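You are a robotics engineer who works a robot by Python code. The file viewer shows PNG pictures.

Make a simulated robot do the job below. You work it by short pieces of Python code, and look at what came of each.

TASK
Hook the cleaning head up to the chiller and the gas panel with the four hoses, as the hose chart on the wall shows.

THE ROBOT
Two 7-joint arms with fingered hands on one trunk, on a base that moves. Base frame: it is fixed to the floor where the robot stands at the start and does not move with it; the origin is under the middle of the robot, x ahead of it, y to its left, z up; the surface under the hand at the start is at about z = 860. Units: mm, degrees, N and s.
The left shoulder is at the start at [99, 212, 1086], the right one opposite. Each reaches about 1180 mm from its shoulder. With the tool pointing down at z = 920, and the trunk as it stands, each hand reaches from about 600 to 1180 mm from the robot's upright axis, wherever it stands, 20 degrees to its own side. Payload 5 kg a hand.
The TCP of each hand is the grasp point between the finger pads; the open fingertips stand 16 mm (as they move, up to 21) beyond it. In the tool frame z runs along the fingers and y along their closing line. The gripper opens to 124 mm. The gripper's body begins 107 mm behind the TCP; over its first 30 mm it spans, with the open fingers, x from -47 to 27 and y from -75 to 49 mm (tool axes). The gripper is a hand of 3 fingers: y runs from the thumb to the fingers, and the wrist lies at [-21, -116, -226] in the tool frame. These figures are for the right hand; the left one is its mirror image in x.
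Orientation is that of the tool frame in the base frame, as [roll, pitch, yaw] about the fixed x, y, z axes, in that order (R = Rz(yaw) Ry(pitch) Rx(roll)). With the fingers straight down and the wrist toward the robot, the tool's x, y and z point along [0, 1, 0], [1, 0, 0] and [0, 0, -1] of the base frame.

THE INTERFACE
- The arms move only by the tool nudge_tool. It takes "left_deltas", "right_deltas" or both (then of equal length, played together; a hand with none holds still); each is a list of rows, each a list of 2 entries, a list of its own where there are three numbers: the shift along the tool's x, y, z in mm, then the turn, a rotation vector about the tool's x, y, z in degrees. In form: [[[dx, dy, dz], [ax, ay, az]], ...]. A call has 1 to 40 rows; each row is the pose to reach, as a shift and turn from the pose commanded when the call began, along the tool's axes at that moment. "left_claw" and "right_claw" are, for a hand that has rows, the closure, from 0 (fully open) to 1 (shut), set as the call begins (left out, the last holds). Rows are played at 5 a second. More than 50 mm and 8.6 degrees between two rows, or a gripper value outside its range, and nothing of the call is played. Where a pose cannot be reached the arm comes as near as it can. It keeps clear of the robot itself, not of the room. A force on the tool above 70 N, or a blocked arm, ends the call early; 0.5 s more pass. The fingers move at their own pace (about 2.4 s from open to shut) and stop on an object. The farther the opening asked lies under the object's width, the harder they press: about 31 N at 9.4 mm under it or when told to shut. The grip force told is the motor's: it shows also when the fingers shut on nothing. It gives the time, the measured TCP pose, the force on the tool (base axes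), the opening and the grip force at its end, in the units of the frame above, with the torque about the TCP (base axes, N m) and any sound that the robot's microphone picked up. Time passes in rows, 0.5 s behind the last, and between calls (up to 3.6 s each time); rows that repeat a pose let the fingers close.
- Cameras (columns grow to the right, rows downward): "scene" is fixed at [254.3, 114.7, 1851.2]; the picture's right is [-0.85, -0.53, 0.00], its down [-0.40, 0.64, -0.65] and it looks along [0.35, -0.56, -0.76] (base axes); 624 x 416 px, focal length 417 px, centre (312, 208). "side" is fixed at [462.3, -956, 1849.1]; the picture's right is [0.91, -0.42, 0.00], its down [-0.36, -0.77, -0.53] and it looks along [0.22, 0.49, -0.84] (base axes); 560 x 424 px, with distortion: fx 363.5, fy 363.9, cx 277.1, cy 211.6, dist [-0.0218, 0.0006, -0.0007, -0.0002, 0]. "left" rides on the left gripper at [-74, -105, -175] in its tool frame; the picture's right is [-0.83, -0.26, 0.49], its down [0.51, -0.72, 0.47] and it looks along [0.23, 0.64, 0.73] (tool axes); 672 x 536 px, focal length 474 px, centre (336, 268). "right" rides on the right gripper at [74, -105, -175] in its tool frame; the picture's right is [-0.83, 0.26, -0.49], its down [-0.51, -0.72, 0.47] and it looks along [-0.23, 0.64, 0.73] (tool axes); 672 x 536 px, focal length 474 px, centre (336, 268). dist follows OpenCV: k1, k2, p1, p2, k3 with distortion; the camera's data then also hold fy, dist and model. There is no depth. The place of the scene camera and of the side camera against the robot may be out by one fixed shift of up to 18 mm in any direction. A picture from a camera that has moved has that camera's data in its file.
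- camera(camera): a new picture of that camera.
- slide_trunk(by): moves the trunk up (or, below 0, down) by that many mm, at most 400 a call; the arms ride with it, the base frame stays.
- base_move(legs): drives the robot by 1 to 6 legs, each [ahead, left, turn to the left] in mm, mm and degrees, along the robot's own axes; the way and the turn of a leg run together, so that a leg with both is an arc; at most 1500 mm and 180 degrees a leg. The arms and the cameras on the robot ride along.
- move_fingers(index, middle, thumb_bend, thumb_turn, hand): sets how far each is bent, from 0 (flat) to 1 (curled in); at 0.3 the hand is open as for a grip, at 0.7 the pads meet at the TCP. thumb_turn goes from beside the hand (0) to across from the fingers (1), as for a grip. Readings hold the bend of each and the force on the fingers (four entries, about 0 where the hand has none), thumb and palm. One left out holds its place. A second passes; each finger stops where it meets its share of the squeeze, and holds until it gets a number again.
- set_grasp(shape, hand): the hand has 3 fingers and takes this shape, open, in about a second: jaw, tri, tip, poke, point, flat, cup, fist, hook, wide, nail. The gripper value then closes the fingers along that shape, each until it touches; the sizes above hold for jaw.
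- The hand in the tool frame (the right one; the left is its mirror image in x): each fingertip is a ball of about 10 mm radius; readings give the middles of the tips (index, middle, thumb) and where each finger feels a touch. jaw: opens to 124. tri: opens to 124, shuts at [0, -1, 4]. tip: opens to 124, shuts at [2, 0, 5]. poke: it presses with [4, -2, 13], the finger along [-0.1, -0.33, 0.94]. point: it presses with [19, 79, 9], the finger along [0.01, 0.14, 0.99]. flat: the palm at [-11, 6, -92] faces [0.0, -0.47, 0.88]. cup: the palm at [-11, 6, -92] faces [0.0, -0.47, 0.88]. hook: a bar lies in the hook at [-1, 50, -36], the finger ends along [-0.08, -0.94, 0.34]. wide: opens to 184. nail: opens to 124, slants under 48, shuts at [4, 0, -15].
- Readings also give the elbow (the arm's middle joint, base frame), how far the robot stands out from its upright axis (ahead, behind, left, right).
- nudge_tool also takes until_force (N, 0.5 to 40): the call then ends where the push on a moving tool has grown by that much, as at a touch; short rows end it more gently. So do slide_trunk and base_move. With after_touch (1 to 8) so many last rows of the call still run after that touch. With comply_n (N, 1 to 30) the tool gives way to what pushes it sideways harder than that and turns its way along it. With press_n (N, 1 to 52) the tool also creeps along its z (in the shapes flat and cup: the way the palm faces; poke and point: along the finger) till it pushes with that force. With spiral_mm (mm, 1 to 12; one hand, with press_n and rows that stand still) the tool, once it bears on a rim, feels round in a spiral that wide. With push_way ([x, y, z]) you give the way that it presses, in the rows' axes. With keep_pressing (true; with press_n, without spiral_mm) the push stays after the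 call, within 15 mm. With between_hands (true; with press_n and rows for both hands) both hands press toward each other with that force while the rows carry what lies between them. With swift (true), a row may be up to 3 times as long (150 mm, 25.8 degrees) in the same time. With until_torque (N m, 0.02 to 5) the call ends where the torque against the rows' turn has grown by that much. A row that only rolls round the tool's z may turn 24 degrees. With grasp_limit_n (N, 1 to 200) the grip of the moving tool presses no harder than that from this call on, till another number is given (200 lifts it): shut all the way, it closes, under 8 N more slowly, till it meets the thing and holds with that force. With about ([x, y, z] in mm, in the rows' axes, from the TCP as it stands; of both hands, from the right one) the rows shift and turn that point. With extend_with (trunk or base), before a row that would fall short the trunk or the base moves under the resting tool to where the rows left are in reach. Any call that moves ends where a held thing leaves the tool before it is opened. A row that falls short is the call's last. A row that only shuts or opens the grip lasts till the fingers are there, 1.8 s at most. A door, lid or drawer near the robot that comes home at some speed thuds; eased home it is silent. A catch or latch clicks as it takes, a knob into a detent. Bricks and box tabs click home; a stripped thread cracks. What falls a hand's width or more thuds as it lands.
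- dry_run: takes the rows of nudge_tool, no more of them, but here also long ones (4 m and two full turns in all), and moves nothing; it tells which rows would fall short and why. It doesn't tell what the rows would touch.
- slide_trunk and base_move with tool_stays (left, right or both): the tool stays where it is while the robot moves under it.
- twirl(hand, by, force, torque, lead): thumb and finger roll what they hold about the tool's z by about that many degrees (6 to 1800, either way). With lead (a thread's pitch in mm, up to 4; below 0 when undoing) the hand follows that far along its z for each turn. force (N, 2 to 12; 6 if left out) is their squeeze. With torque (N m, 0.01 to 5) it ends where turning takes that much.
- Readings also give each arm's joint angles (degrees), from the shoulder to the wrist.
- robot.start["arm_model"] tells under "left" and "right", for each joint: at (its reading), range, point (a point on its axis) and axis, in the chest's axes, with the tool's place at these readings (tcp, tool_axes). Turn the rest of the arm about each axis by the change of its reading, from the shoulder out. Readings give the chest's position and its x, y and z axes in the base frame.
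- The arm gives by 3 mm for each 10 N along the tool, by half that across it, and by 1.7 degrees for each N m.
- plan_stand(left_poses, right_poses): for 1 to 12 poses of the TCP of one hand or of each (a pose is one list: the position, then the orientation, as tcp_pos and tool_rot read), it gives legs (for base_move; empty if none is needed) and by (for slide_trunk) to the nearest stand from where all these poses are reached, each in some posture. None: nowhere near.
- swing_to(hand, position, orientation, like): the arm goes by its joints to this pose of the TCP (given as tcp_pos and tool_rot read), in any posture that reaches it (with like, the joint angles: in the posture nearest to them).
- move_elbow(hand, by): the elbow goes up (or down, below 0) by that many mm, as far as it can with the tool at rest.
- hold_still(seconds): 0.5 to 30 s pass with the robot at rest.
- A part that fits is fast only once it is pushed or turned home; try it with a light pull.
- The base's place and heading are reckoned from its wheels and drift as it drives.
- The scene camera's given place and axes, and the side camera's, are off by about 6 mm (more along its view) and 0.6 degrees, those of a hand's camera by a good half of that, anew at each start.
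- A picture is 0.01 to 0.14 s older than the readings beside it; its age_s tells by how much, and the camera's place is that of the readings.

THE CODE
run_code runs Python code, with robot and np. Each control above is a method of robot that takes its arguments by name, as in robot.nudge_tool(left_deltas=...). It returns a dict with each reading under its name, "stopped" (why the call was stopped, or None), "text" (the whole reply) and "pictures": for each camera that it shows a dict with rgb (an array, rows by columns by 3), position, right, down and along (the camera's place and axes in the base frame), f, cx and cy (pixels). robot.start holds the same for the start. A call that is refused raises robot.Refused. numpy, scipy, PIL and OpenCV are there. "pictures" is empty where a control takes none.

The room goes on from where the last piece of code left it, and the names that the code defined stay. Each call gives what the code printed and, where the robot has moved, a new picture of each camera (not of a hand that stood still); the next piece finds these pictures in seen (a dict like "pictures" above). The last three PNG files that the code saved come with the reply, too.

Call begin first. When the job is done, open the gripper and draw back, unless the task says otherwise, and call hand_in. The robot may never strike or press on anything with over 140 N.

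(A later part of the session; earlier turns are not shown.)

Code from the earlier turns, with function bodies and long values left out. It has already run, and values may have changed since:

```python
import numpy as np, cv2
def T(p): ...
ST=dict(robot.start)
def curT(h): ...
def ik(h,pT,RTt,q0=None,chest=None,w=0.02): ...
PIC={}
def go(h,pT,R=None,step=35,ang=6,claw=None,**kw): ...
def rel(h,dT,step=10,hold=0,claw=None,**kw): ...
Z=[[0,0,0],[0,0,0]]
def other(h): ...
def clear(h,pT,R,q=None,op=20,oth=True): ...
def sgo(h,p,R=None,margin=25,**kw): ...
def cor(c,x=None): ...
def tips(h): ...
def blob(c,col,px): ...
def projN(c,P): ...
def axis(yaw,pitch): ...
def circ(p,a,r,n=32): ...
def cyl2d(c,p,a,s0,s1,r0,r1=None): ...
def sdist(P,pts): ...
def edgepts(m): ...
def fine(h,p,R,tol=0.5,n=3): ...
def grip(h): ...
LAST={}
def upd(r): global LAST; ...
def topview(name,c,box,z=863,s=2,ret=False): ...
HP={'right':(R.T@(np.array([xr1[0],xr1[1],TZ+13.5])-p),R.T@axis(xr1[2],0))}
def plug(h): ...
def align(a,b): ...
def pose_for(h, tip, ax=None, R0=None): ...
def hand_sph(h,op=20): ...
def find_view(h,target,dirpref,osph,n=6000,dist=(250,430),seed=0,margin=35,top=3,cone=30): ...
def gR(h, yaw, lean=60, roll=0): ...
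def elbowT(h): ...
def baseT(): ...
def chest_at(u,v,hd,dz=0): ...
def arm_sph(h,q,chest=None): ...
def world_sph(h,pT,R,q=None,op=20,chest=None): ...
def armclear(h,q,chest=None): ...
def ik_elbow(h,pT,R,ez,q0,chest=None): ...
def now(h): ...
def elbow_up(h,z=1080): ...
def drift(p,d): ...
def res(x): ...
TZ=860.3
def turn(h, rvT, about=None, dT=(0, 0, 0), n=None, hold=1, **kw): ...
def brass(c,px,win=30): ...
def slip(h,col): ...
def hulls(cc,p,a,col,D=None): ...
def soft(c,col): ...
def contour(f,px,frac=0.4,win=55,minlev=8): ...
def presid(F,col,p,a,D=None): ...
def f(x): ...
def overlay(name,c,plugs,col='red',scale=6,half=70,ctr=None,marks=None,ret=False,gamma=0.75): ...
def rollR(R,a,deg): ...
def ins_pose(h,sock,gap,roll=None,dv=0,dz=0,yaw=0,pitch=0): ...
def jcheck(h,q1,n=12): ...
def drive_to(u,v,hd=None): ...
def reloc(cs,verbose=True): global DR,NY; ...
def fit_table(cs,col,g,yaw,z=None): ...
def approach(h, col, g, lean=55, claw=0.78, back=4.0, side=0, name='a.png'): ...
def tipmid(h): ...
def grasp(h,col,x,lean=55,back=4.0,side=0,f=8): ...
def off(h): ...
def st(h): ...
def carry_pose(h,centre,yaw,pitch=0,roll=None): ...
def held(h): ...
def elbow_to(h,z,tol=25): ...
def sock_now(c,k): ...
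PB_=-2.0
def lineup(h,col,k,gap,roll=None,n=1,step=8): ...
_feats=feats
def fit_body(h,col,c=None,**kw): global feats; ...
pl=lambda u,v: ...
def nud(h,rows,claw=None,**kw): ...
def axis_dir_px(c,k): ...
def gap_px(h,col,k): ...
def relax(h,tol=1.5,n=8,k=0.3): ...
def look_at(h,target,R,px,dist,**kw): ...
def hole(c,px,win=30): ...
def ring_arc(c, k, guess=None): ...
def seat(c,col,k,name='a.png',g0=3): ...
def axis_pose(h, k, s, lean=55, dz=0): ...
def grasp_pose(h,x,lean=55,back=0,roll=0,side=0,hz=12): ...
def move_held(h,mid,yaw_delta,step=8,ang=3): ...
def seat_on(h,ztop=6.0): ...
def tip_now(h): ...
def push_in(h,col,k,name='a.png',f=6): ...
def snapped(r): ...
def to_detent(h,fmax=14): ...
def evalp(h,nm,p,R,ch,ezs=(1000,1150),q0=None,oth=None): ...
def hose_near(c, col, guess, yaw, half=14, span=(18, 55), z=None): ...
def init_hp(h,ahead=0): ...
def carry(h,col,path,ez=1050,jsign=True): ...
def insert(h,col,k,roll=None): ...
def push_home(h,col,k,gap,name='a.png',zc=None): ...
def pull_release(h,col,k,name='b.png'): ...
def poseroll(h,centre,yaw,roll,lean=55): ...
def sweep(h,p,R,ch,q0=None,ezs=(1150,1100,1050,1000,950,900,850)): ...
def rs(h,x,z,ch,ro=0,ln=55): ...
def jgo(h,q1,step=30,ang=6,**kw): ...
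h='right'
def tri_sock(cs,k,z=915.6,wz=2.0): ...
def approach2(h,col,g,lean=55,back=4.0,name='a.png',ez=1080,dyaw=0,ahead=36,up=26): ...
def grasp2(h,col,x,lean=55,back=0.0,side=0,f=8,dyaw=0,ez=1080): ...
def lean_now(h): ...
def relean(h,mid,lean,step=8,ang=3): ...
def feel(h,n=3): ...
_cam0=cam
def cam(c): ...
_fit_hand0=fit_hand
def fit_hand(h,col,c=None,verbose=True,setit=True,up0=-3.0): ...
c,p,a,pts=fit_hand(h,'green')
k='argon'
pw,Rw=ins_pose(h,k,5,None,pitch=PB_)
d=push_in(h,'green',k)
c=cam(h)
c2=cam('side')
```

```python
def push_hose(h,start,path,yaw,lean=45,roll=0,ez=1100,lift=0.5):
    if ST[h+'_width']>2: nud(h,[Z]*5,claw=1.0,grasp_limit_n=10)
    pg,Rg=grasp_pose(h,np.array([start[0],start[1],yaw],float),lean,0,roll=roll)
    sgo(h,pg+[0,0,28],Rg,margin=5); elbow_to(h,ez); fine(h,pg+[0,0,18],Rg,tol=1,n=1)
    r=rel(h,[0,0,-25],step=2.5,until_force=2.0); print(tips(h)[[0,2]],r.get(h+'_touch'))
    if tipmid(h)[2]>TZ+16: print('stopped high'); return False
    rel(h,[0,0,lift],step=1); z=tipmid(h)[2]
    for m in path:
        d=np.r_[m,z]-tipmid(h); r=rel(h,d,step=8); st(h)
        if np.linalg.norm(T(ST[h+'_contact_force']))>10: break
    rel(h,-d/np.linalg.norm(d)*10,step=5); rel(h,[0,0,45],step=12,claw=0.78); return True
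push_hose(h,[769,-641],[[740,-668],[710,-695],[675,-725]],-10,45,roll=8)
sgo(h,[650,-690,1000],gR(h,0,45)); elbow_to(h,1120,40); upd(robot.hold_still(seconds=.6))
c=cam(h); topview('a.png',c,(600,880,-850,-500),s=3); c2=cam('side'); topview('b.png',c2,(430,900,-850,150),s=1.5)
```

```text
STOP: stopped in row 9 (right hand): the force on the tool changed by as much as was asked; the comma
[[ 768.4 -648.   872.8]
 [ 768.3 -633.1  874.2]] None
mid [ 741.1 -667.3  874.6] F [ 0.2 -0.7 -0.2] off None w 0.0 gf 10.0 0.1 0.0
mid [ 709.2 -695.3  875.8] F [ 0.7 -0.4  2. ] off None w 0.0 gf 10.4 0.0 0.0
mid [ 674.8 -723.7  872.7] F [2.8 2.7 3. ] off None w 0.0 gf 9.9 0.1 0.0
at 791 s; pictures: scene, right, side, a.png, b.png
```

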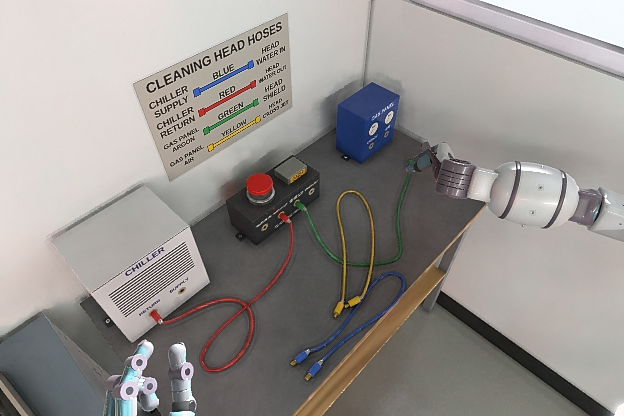

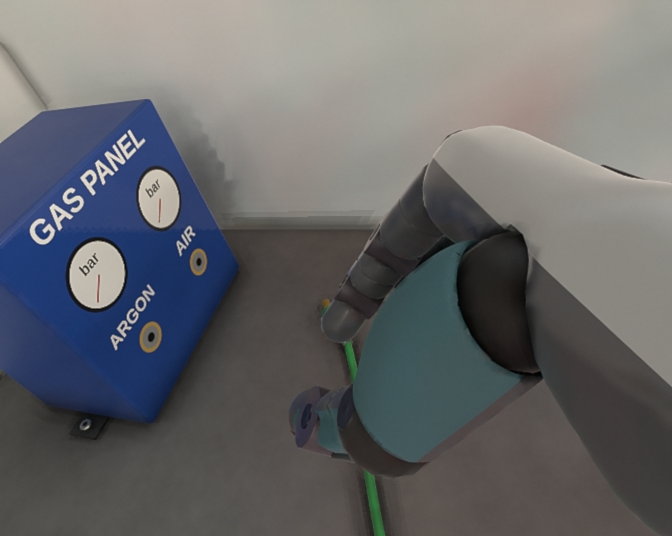

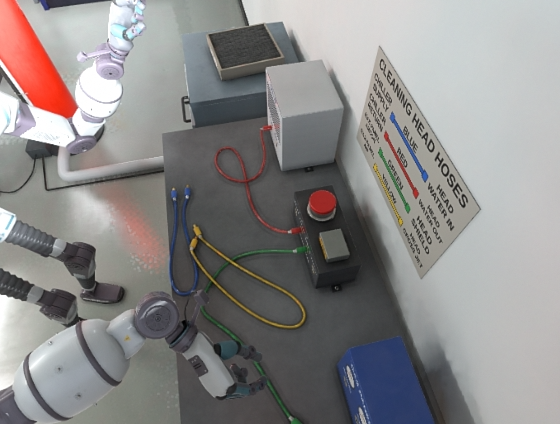

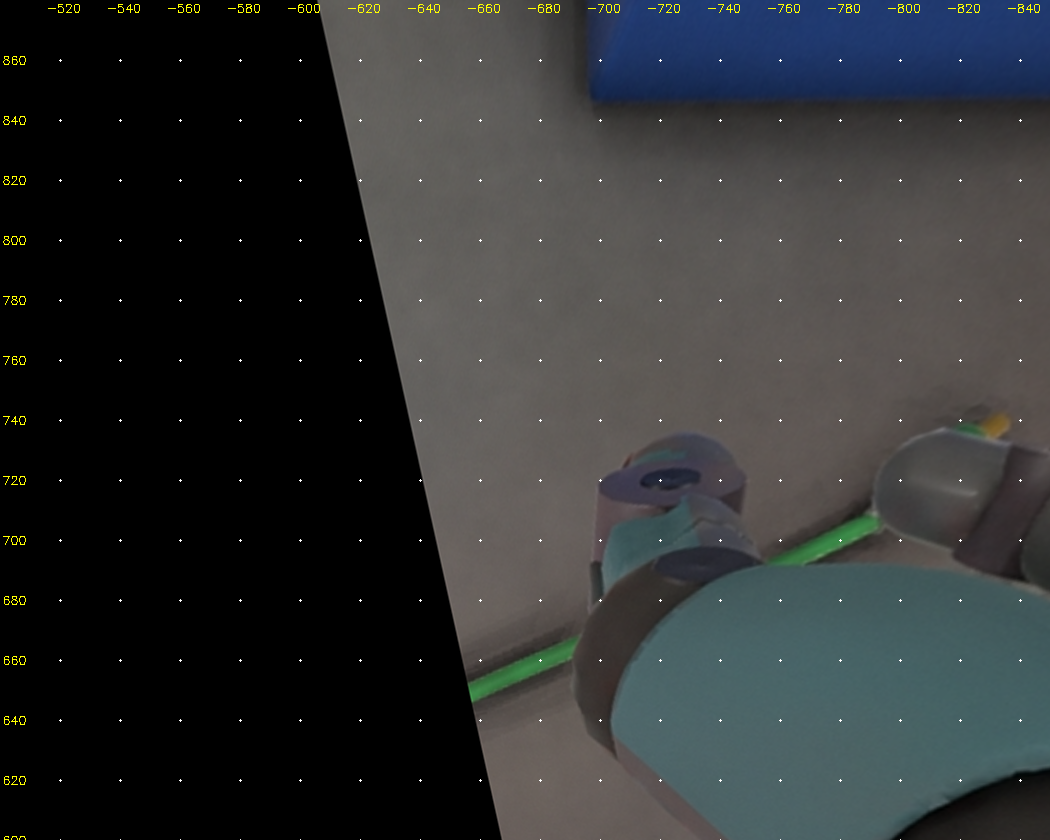

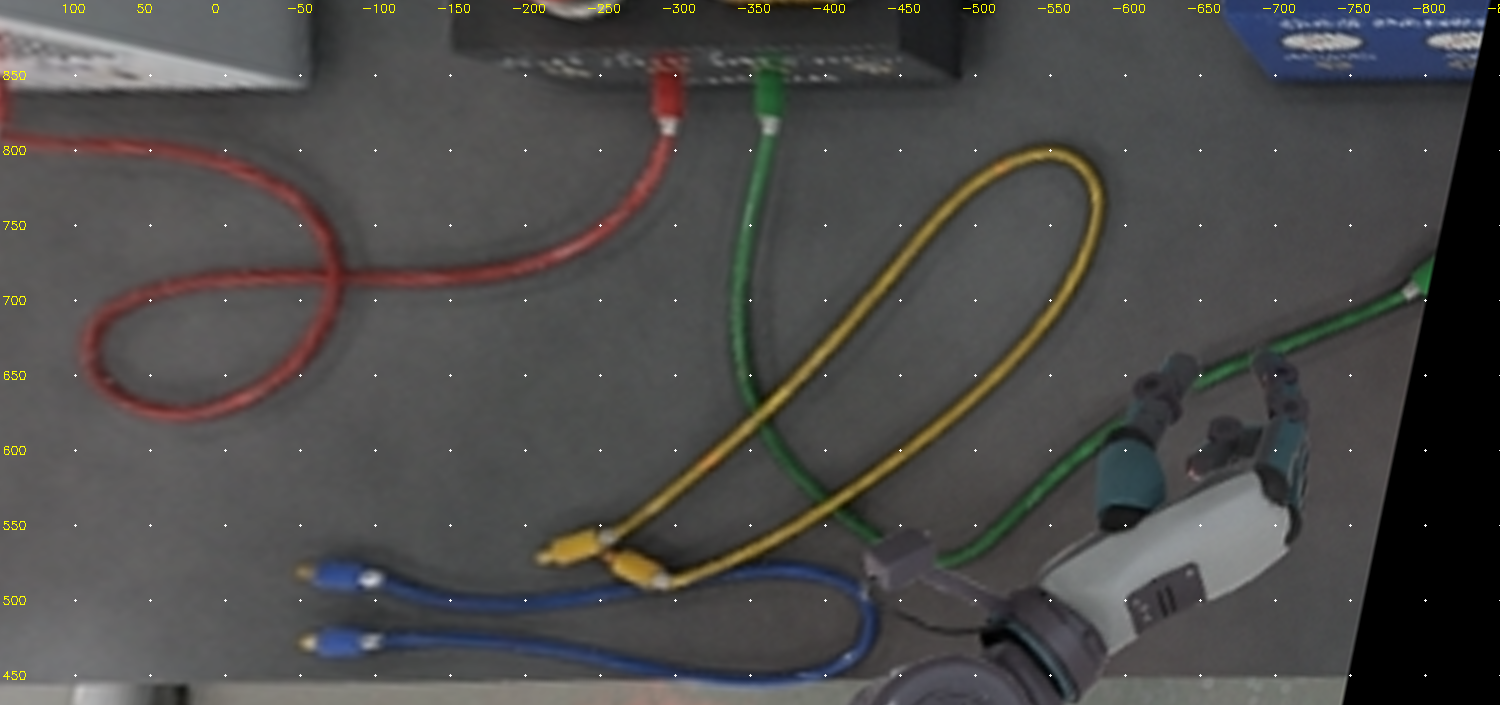

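```python
for dy in (0,8):
    for ln in (55,50,45): print(dy,ln,rs('right',np.array([722,-812,-45+dy]),0,None,3,ln))
print('seat',rs('right',np.array([735,-575,-5]),6,None,3,52))
x=approach2(h,'green',np.array([722,-812,-45.]),lean=48,ez=1070,dyaw=8)
```

```text
0 55 [(1100, 87, 'ft', 0), (1050, 68, 'ft', 7), (1000, 40, 'ft', 18)]
0 50 [(1150, 116, 'ft', 0), (1100, 100, 'ft', 5), (1050, 76, 'ft', 14), (1000, 49, 'ft', 25)]
0 45 [(1150, 132, 'ft', 5), (1100, 110, 'ft', 12), (1050, 83, 'ft', 22)]
8 55 [(1100, 89, 'ft', 0), (1050, 69, 'ft', 8), (1000, 43, 'ft', 17), (950, 16, 'ft', 29)]
8 50 [(1150, 119, 'ft', 0), (1100, 100, 'ft', 7), (1050, 78, 'ft', 15), (1000, 51, 'ft', 24), (950, 30, 'ft', 24)]
8 45 [(1150, 130, 'ft', 6), (1100, 111, 'ft', 13), (1050, 86, 'ft', 21), (1000, 59, 'ft', 29)]
seat [(1150, 116, 'ft', 0), (1100, 99, 'ft', 7), (1050, 82, 'ft', 14), (1000, 64, 'ft', 22), (950, 46, 'ft', 30), (900, 27, 'ft', 32), (850, 7, 'ft', 27)]
plug [ 716.9 -807.3  -52.5] 0.31 [(29, 'f', 'table'), (74, 'p', 'table'), (105, 'w', 'table')] [104.1, 27.5, -81.9, 58.2, 21.0, -93.8, 161.8]
at 794 s; pictures: scene, right, side, a.png
```

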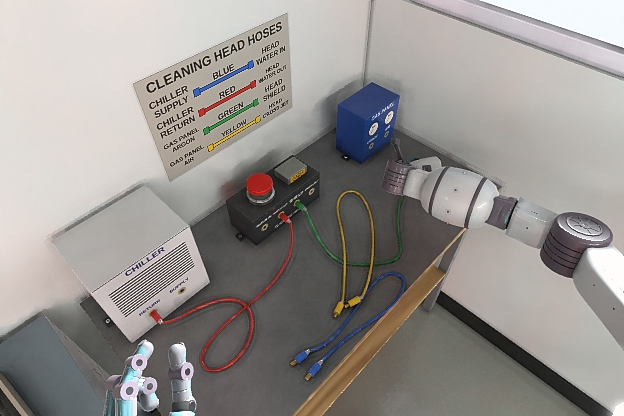

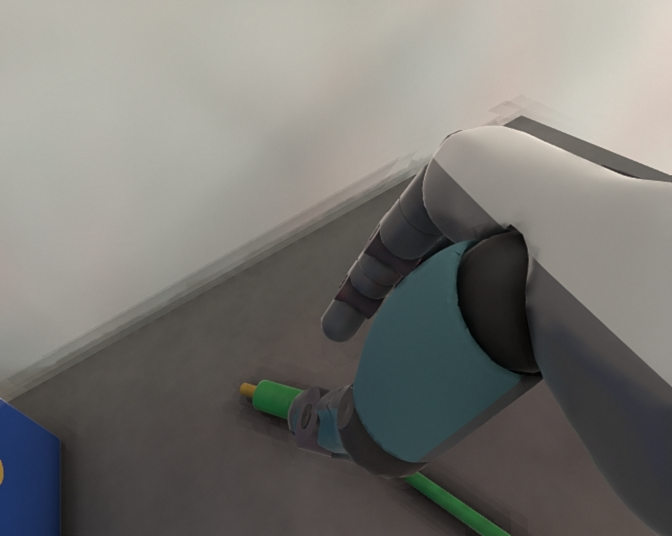

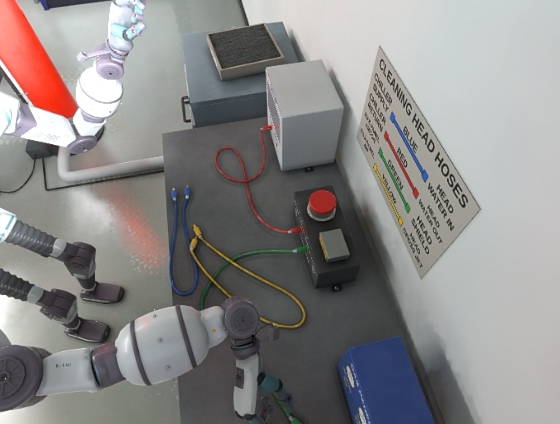

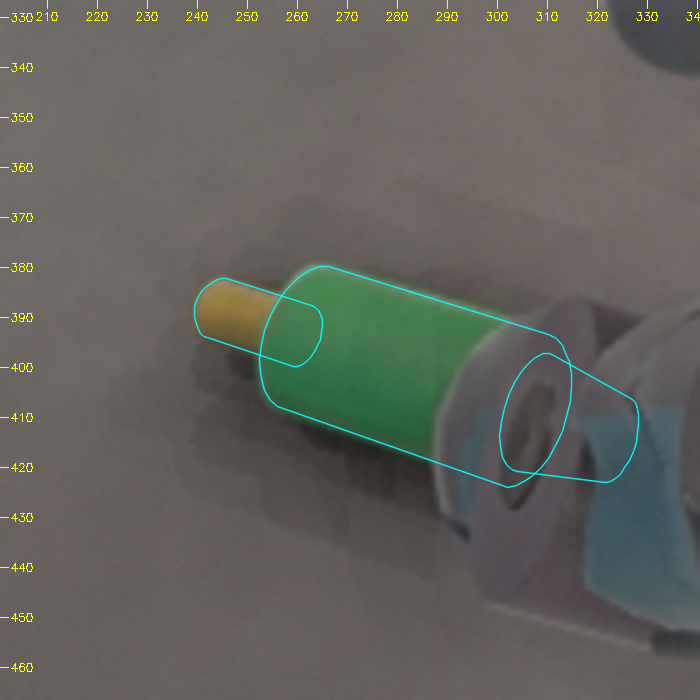

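```python
xg=x.copy()
sgo(h,[665,-600,925],gR(h,-5,50)); elbow_to(h,1080,40); upd(robot.hold_still(seconds=.6))
c=cam(h); topview('a.png',c,(660,830,-660,-480),s=5)
def trace(c,col,p0,yaw,n=12,ds=5,half=9,z=None):
    # follow a hose on the table; returns its centre points
    cc=cor(c); bo,br=soft(c,col); bo=cv2.GaussianBlur(bo,(0,0),.7); z=z or TZ+3.2; p=np.r_[p0[:2],z]; out=[]
    for i in range(n):
        a=axis(yaw,0); nn=np.cross([0,0,1],a); t=np.arange(-half,half,.2); P=projN(cc,p+np.outer(t,nn)).astype(np.float32)
        v=cv2.remap(bo,P[None,:,0],P[None,:,1],cv2.INTER_LINEAR)[0]; m=v>max(10,.35*v.max())
        if m.sum()*.2>3.5: 
            p=p+nn*t[m].mean(); out.append(p.copy())
            if len(out)>2: d=out[-1]-out[-3]; yaw=np.degrees(np.arctan2(d[1],d[0]))
        p=p+axis(yaw,0)*ds
    out=np.array(out); d=out[2:]-out[:-2]
    return np.c_[out[1:-1,:2],np.degrees(np.arctan2(d[:,1],d[:,0]))]
print(trace(c,'yellow',[765,-584],180,n=14))
```

```text
[[ 760.  -584.3  173.2]
 [ 755.  -583.5  169.2]
 [ 750.1 -582.4  166. ]
 [ 745.3 -581.1  163.6]
 [ 740.5 -579.6  160.2]
 [ 735.8 -577.7  158.5]
 [ 731.2 -575.9  157.1]
 [ 726.6 -573.8  154.9]
 [ 722.1 -571.7  153.7]
 [ 717.6 -569.4  152. ]
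 [ 713.2 -567.   150.6]
 [ 708.9 -564.4  149. ]]
at 797 s; pictures: scene, right, side, a.png
```

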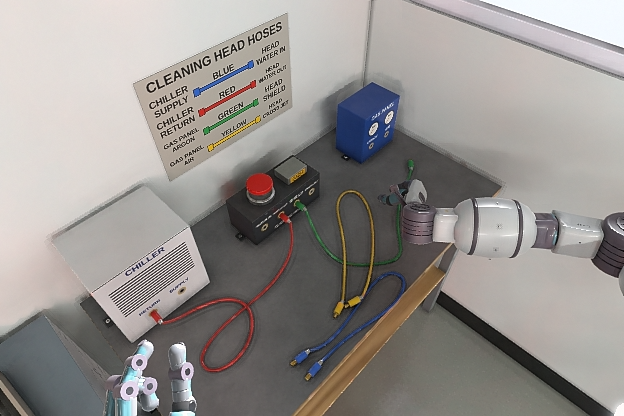

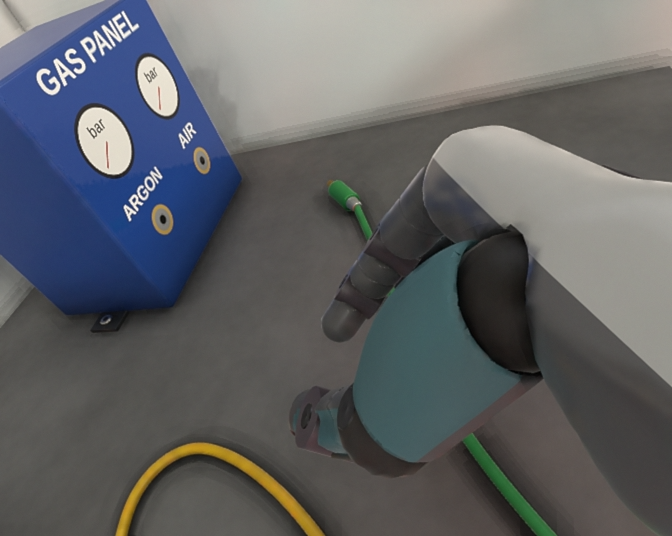

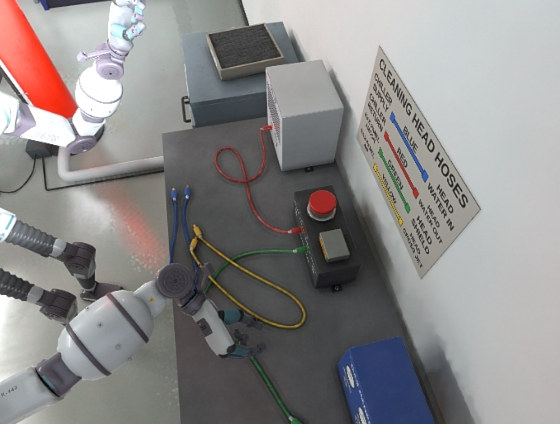

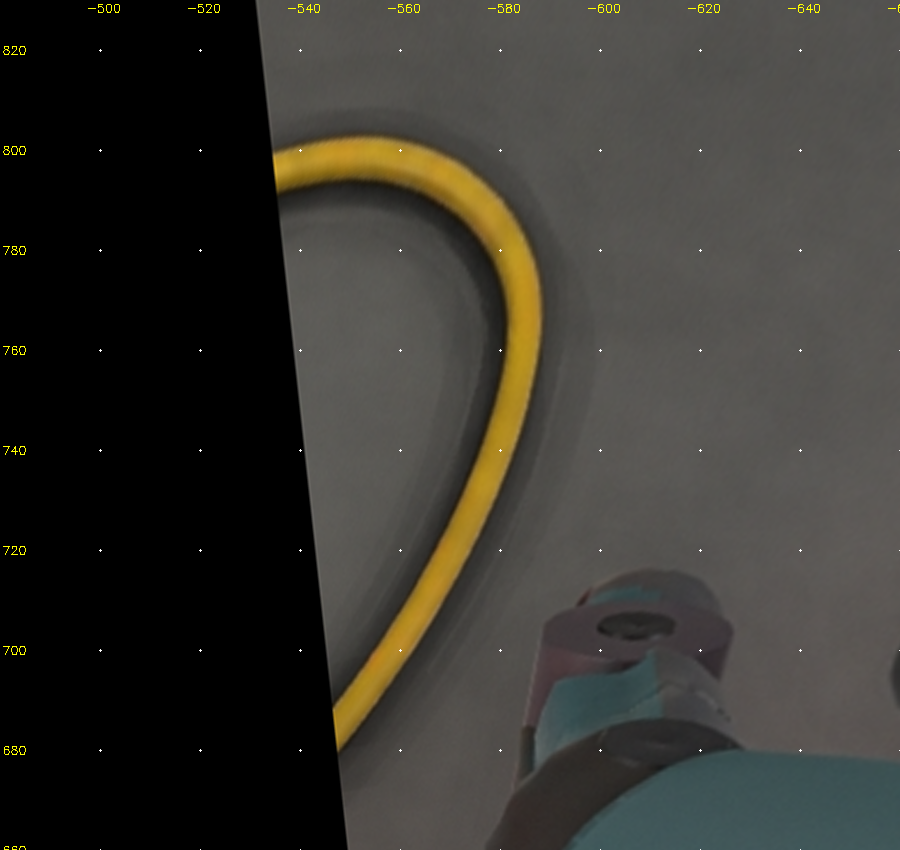

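```python
def grasp2(h,col,x,lean=55,back=0.0,side=0,f=8,dyaw=0,ez=1080,roll=None):
    roll=(-1.5 if h=='left' else 3.0) if roll is None else roll
    pg,Rg=grasp_pose(h,np.array(x)+[0,0,dyaw],lean,back,side=side,hz=12,roll=roll)
    sgo(h,pg+[0,0,20],Rg,margin=2,step=15); elbow_to(h,ez,30); fine(h,pg+[0,0,20],Rg,tol=.8,n=2)
    r=rel(h,[0,0,-25],step=2.5,until_force=2.0); t=tips(h); print('down',t[0],t[2],r.get(h+'_touch'),now(h),ST[h+'_joint angles'])
    if tipmid(h)[2]>TZ+15: print('stopped high'); return False
    nud(h,[Z]*6,claw=1.0,grasp_limit_n=f); grip(h)
    p,R=curT(h); a=axis(x[2],0); m=tipmid(h); c=np.r_[x[:2],TZ+8]; n=np.cross([0,0,1],a); c=c+n*((m-c)@n)
    HP[h]=(R.T@(c-p),R.T@a); print('ahead',(c-m)@a,'mid z',m[2])
    return ST[h+'_width']>7
sgo(h,[700,-780,925],gR(h,-45,50))
ok=grasp2(h,'green',xg,lean=50,back=1,side=1,dyaw=6,ez=1050)
if ok:
    rel(h,[0,0,2],step=2); z=tipmid(h)[2]
    for m,dy in (([735,-750,z],20),([738,-690,z],18),([733,-625,z],14)):
        r=move_held(h,m,dy,step=12,ang=4); st(h)
        if r['stopped'] or not held(h): break
    print(now(h),ST[h+'_joint angles'])
    c,p,a,pts=fit_hand(h,'green'); overlay('a.png',c,[(p,a)],'green',half=60,scale=7,marks=list(pts))
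```

```text
STOP: stopped in row 10 (right hand): the force on the tool changed by as much as was asked; the comm
down [ 695.5 -822.3  872.5] [ 732.1 -790.5  874.5] None [(1, 'f', 'table'), (43, 'p', 'table'), (77, 'w', 'table')] [98.0, 14.3, -59.5, 35.6, 1.2, -90.3, 159.5]
w 11.1 gf 7.3 touch [[0.1, 7.7, 6.0], None, [-0.8, -5.7, 4.6]] ff [5.3, 0.0, 0.0, 0.0, 5.7, 0.0] tips [[3.0, 14.5, 4.9], [-11.7, -3.6, -69.7], [-0.2, -15.4, 3.2]]
ahead 2.7877899035646307 mid z 873.6774335567529
mid [ 734.9 -749.   876.2] F [-0.1  0.8 -0.7] off [-2.5, -2.6] w 11.0 gf 7.7 6.5 6.6
mid [ 738.5 -689.3  874.7] F [ 0.7 -1.   0. ] off [-3.8, -3.7] w 10.9 gf 8.2 6.6 6.4
mid [ 732.5 -626.   877.8] F [ 1.  -0.7 -0.4] off [-2.8, -3.3] w 10.1 gf 8.2 6.7 6.2
[(6, 'f', 'table'), (47, 'p', 'table'), (74, 'fore', 'table')] [87.7, 33.3, -62.9, 81.3, 9.9, -70.9, 138.0]
in hand [-0.7  1.   8.7] [0.666, -0.061, 0.743] ahead 2.9 side -0.5 up -1.7 | yaw 3.4 pitch 1.8 tip [ 762.5 -624.9  873.9] res 0.28 91 58
at 814 s; pictures: scene, right, side, a.png
```

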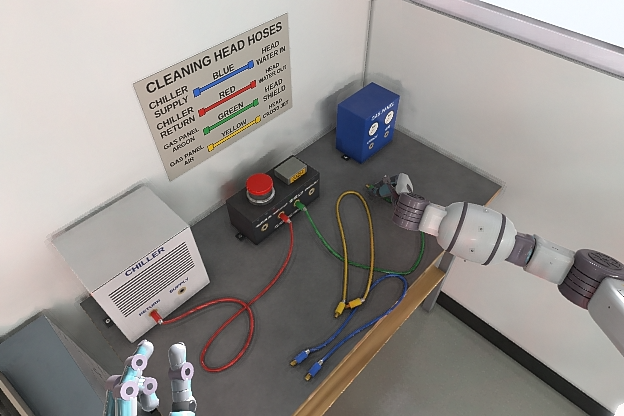

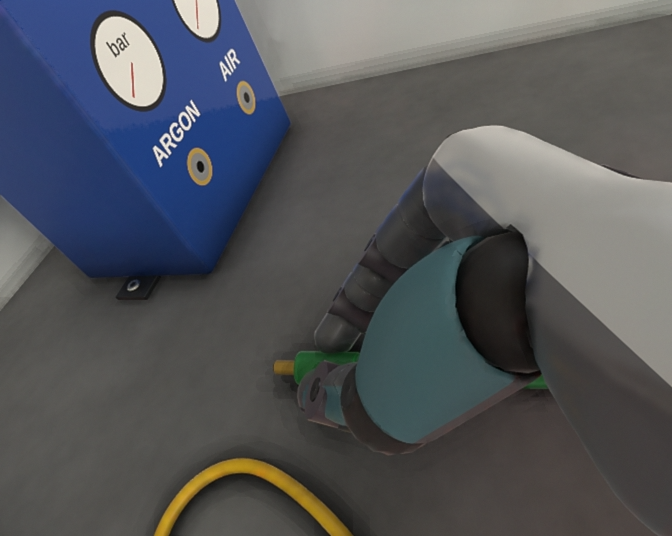

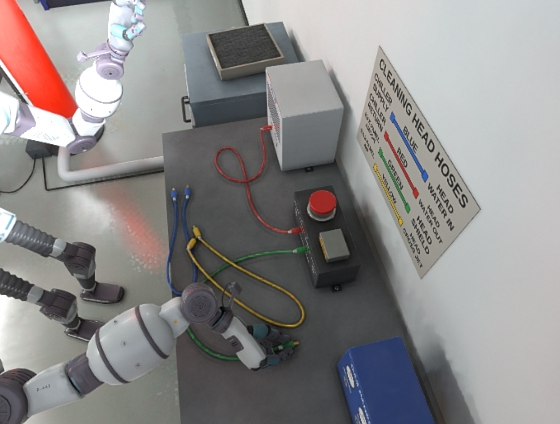

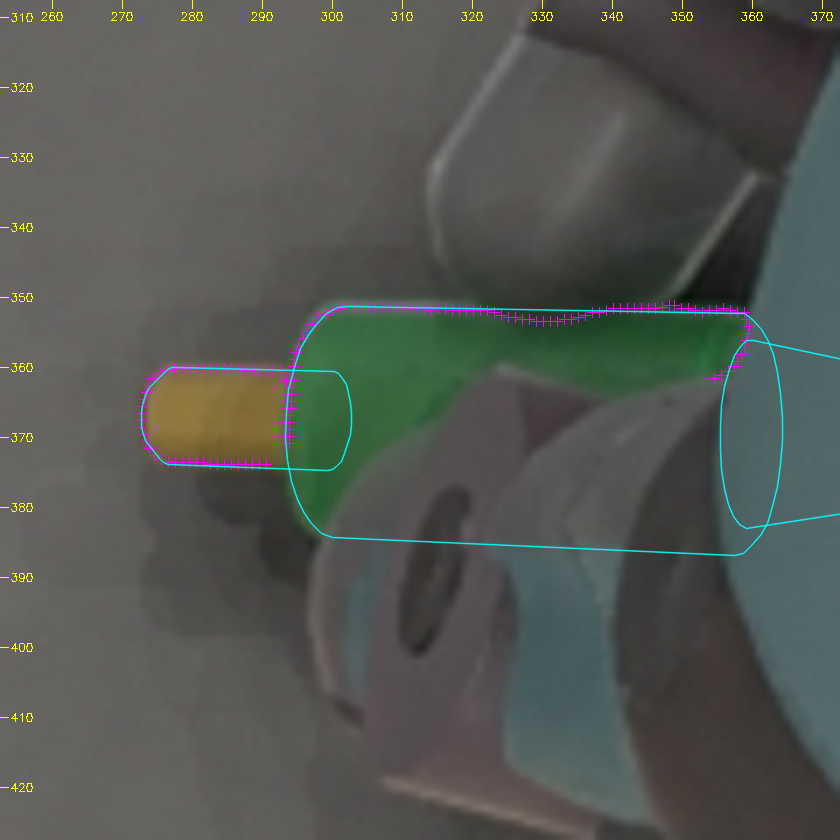

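```python
def seat2(h,spot,zs=874.4,f=31):
    m=tipmid(h)
    if m[2]<885: rel(h,[0,0,886.5-m[2]],step=3.5)
    move_held(h,[spot[0],spot[1],886.5],0,step=12)
    e=np.r_[spot[:2],879.2]-tipmid(h); rel(h,e,step=2.5,hold=1); st(h)
    if not held(h): return False
    e=np.r_[spot[:2],zs]-tipmid(h); e[:2]=0; R0=curT(h)[1]
    rows=[[[float(v) for v in R0.T@e*t],[0,0,0]] for t in (0.1,.25,.45,.65,.85,1,1,1)]
    nud(h,rows,claw=0.875,grasp_limit_n=3); st(h)
    dz=zs-tipmid(h)[2]
    if abs(dz)>0.8: rel(h,[0,0,dz],step=1,hold=1); st(h)
    nud(h,[Z]*4,claw=1.0,grasp_limit_n=14); st(h)
    rel(h,[0,0,13],step=3.5,claw=1.0,grasp_limit_n=f); st(h)
    o=off(h); return o is not None and abs(np.mean(o))<2.2
tr=trace(PIC['right'],'yellow',[765,-584],180,n=14); print(tr[4:9])
ok=seat2(h,[731,-575])
if ok:
    ft=np.array(ST[h+'_fingertips']); HP[h]=((ft[0]+ft[2])/2+HP[h][1]*2,HP[h][1])
    move_held(h,[765,-660,888],0,step=20); move_held(h,[790,-744,889],-2,step=20); st(h)
    c,p,a,pts=fit_hand(h,'green'); print(lean_now(h))
    for gap in (22,14):
        o=lineup(h,'green',k,gap,0 if gap==22 else None,step=10)
    overlay('b.png',o[0],[(o[1],o[2])],'green',half=70,scale=6)
    pw,Rw=ins_pose(h,k,5,None,pitch=PB_); go(h,pw,Rw,step=4,ang=2)
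    d=push_in(h,'green',k,f=5); print(d,now(h))
```

```text
[[ 740.6 -575.   159.3]
 [ 735.9 -573.2  156.7]
 [ 731.4 -571.1  154.6]
 [ 726.9 -568.9  153.3]
 [ 722.4 -566.6  151.7]]
STOP: stopped in row 4 (right hand): the held thing left the tool; the commanded pose is now the meas
mid [ 731.4 -575.9  879.4] F [ 0.1 -0.5 -0.1] off None w 0.0 gf 7.5 0.0 0.1
at 819 s; pictures: scene, right, side
```

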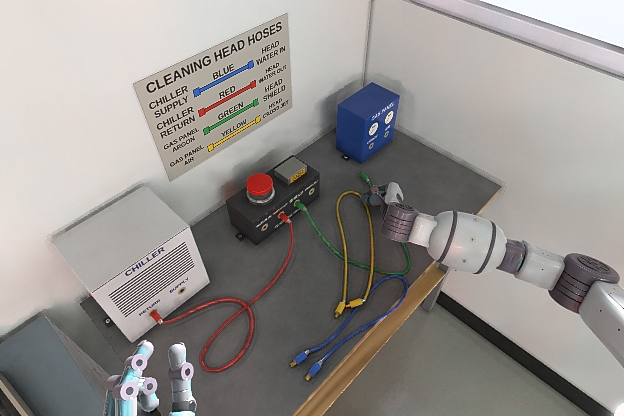

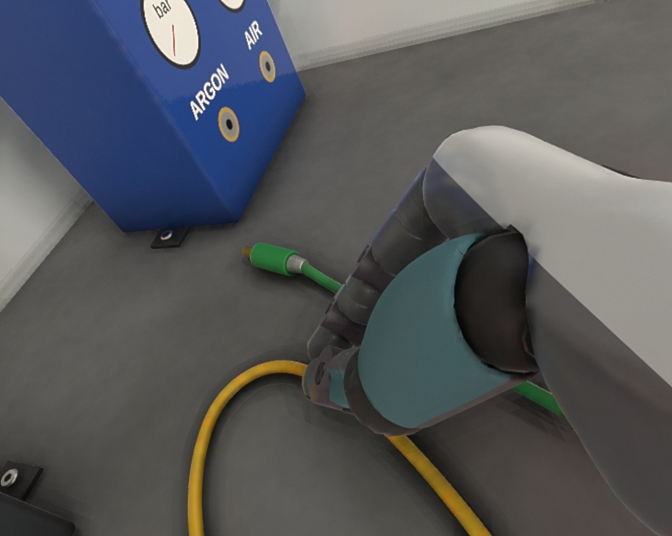

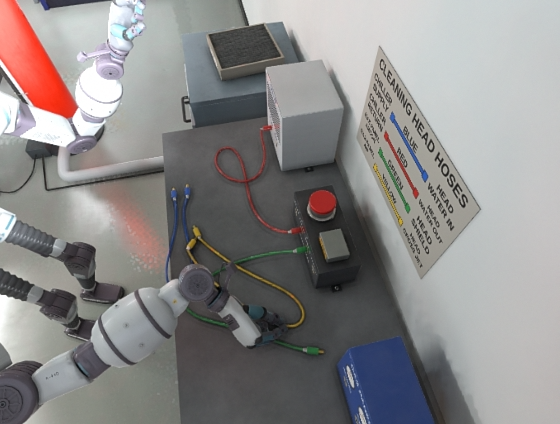

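```python
rel(h,[0,0,35],step=10,claw=0.78,grasp_limit_n=10)
sgo(h,[700,-620,925],gR(h,0,50)); elbow_to(h,1080,40); upd(robot.hold_still(seconds=.6))
c=cam(h); topview('a.png',c,(660,850,-720,-500),s=4); c2=cam('side'); topview('b.png',c2,(430,900,-850,150),s=1.5)
```

```text
at 823 s; pictures: scene, right, side, a.png, b.png
```

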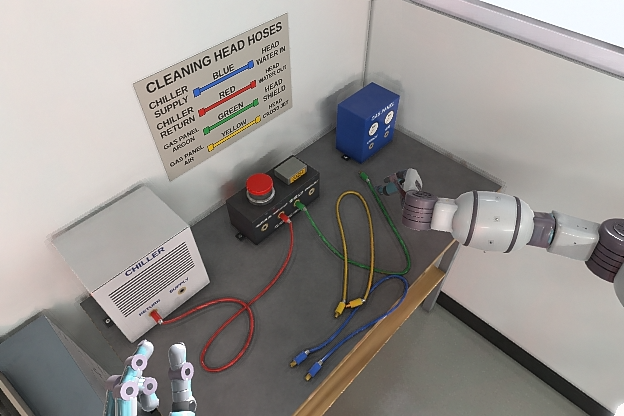

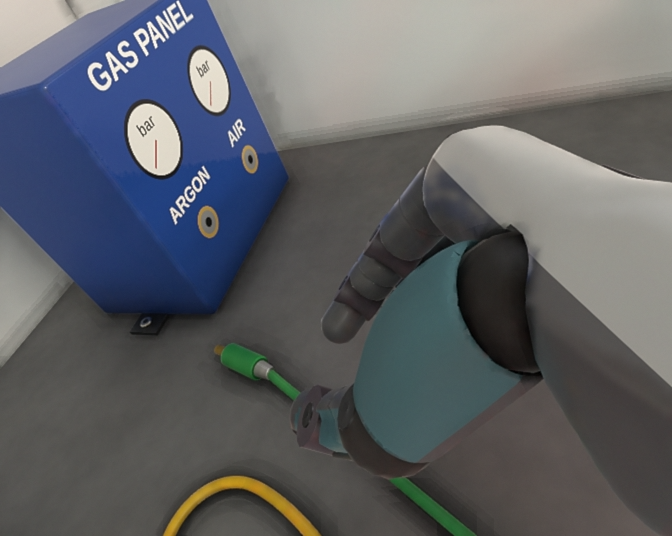

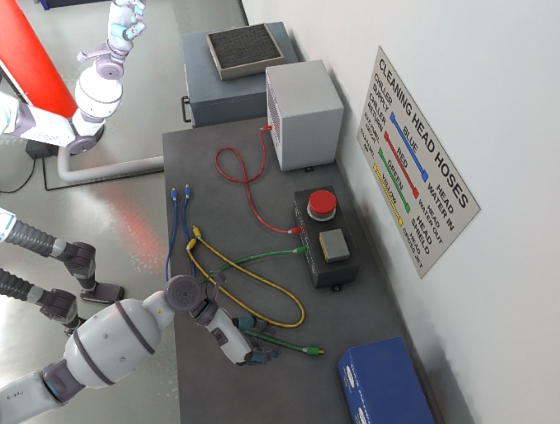

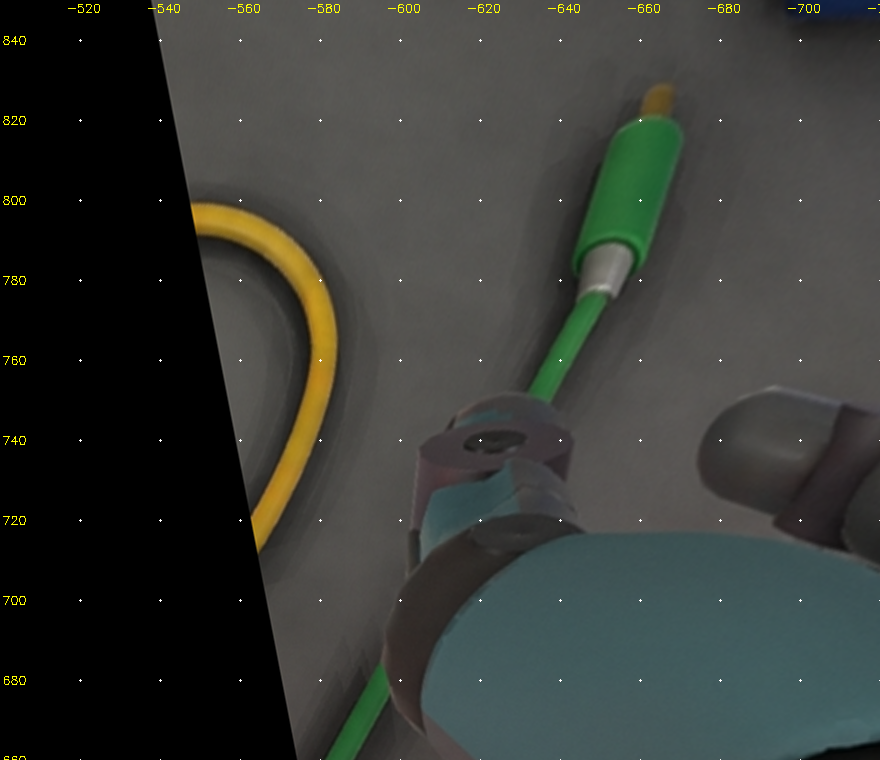

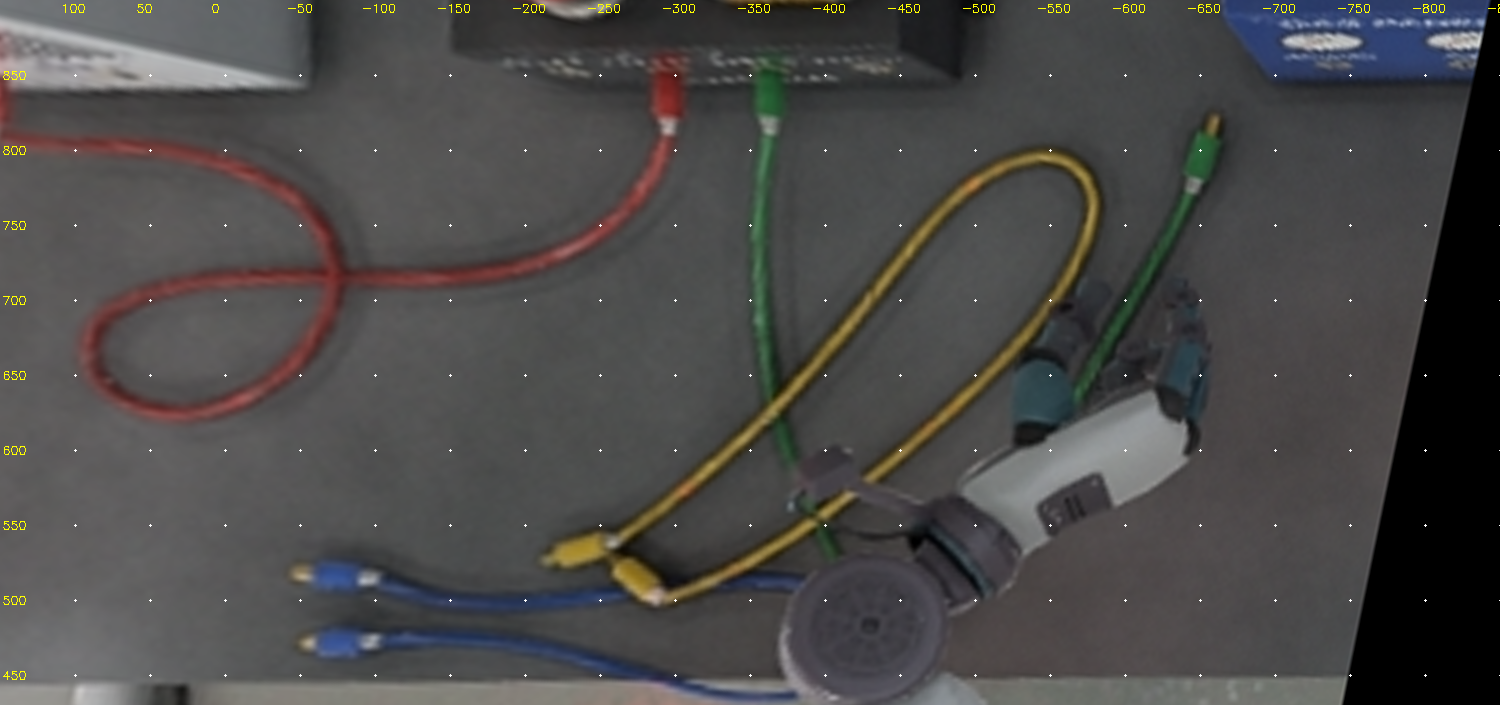

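```python
pe,Re=grasp_pose(h,np.array([818,-610,-25.]),45,0,roll=6); print(clear(h,pe,Re,ik(h,pe,Re)[0],10), rs(h,[745,-525,-25],0,None,6,45))
push_hose(h,[748,-530],[[783,-570],[816,-609]],-25,45,roll=6,ez=1070)
sgo(h,[715,-640,930],gR(h,0,50)); elbow_to(h,1080,40); upd(robot.hold_still(seconds=.6))
c=cam(h); topview('a.png',c,(700,880,-740,-520),s=4); c2=cam('side'); topview('b.png',c2,(400,900,-850,150),s=1.5)
```

```text
[(0, 'f', 'table'), (45, 'p', 'head'), (48, 'p', 'table')] [(1100, 115, 'ft', 1), (1050, 91, 'ft', 8), (1000, 67, 'ft', 12), (950, 42, 'ft', 12), (900, 17, 'ft', 18)]
STOP: stopped in row 8 (right hand): the force on the tool changed by as much as was asked; the comma
[[ 745.6 -537.   874.8]
 [ 750.1 -521.2  873.5]] None
mid [ 786.9 -570.7  877.1] F [ 0.4 -0.   0. ] off None w 0.3 gf 9.5 0.0 0.1
mid [ 813.4 -604.1  875.5] F [-3.   4.2  4. ] off None w 0.3 gf 9.6 0.0 0.1
at 840 s; pictures: scene, right, side, a.png, b.png
```

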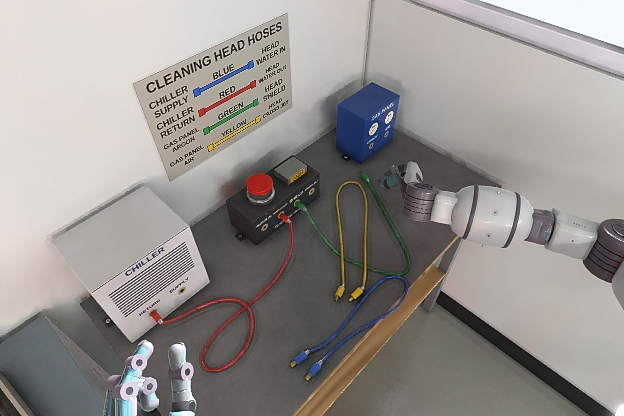

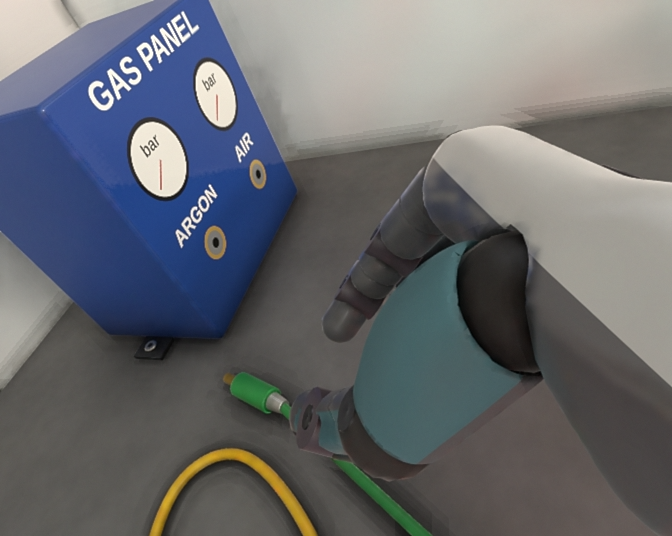

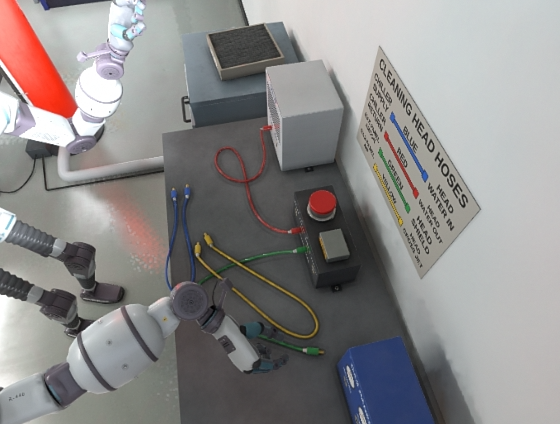

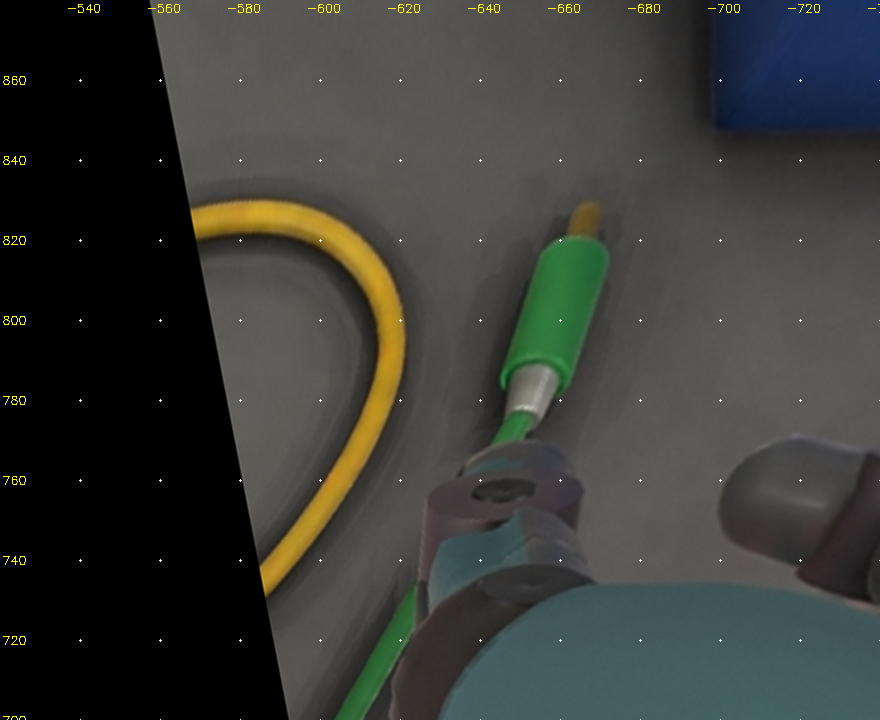

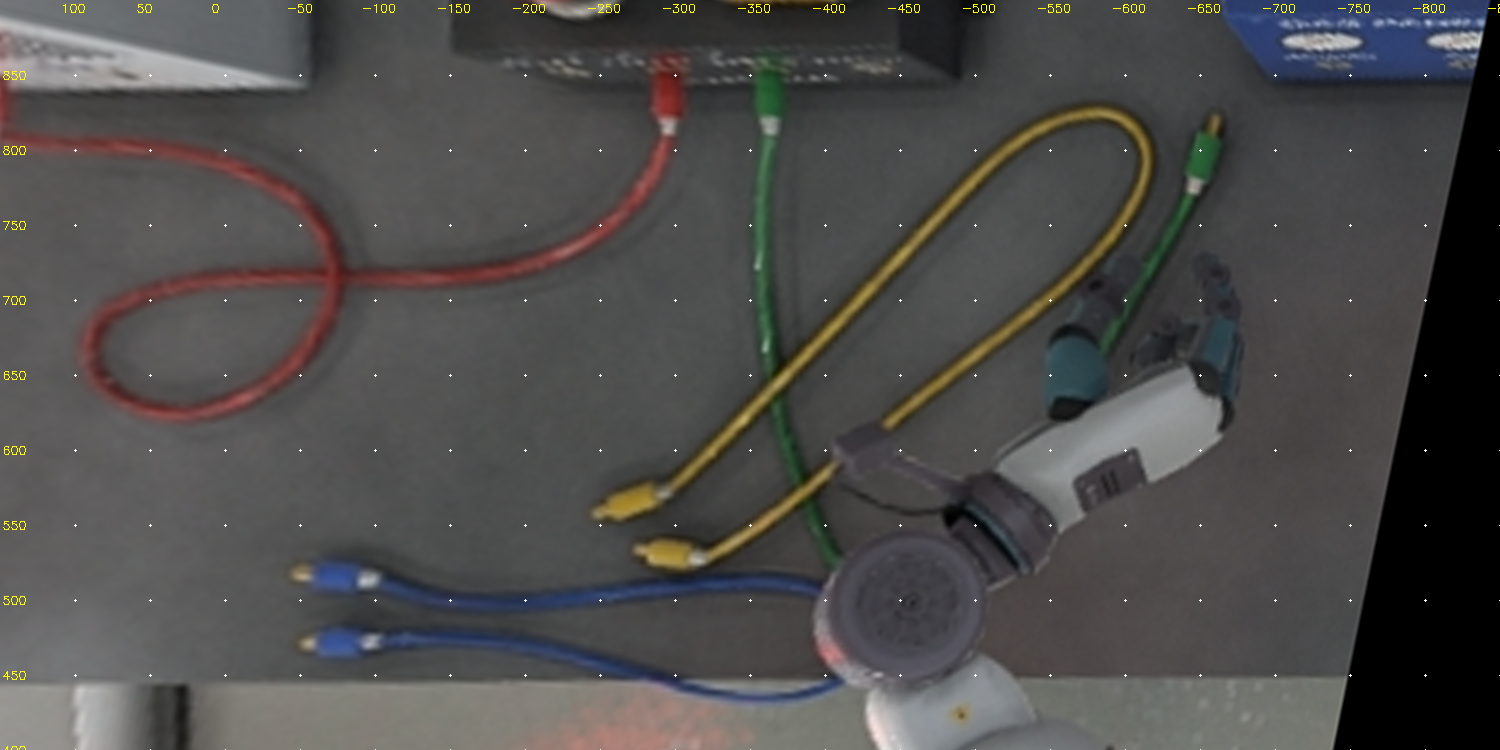

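```python
x=approach2(h,'green',np.array([797,-655,-15.]),lean=55,ez=1070,dyaw=2,ahead=40,up=30)
tr=trace(PIC['right'],'yellow',[798,-618],180,n=11); print(tr)
```

```text
plug [ 794.4 -655.   -17.5] 0.24 [(32, 'f', 'table'), (66, 'p', 'table'), (88, 'fore', 'table')] [98.4, 27.3, -77.9, 72.2, 8.9, -83.8, 158.1]
[[ 793.  -617.5 -178.3]
 [ 788.  -617.3  172.9]
 [ 783.  -616.3  164.9]
 [ 778.1 -614.6  160.4]
 [ 773.4 -612.9  157.5]
 [ 768.9 -610.8  152.7]
 [ 764.5 -608.2  150.5]
 [ 760.1 -605.9  149.3]
 [ 755.9 -603.1  146.5]]
at 842 s; pictures: scene, right, side, a.png
```

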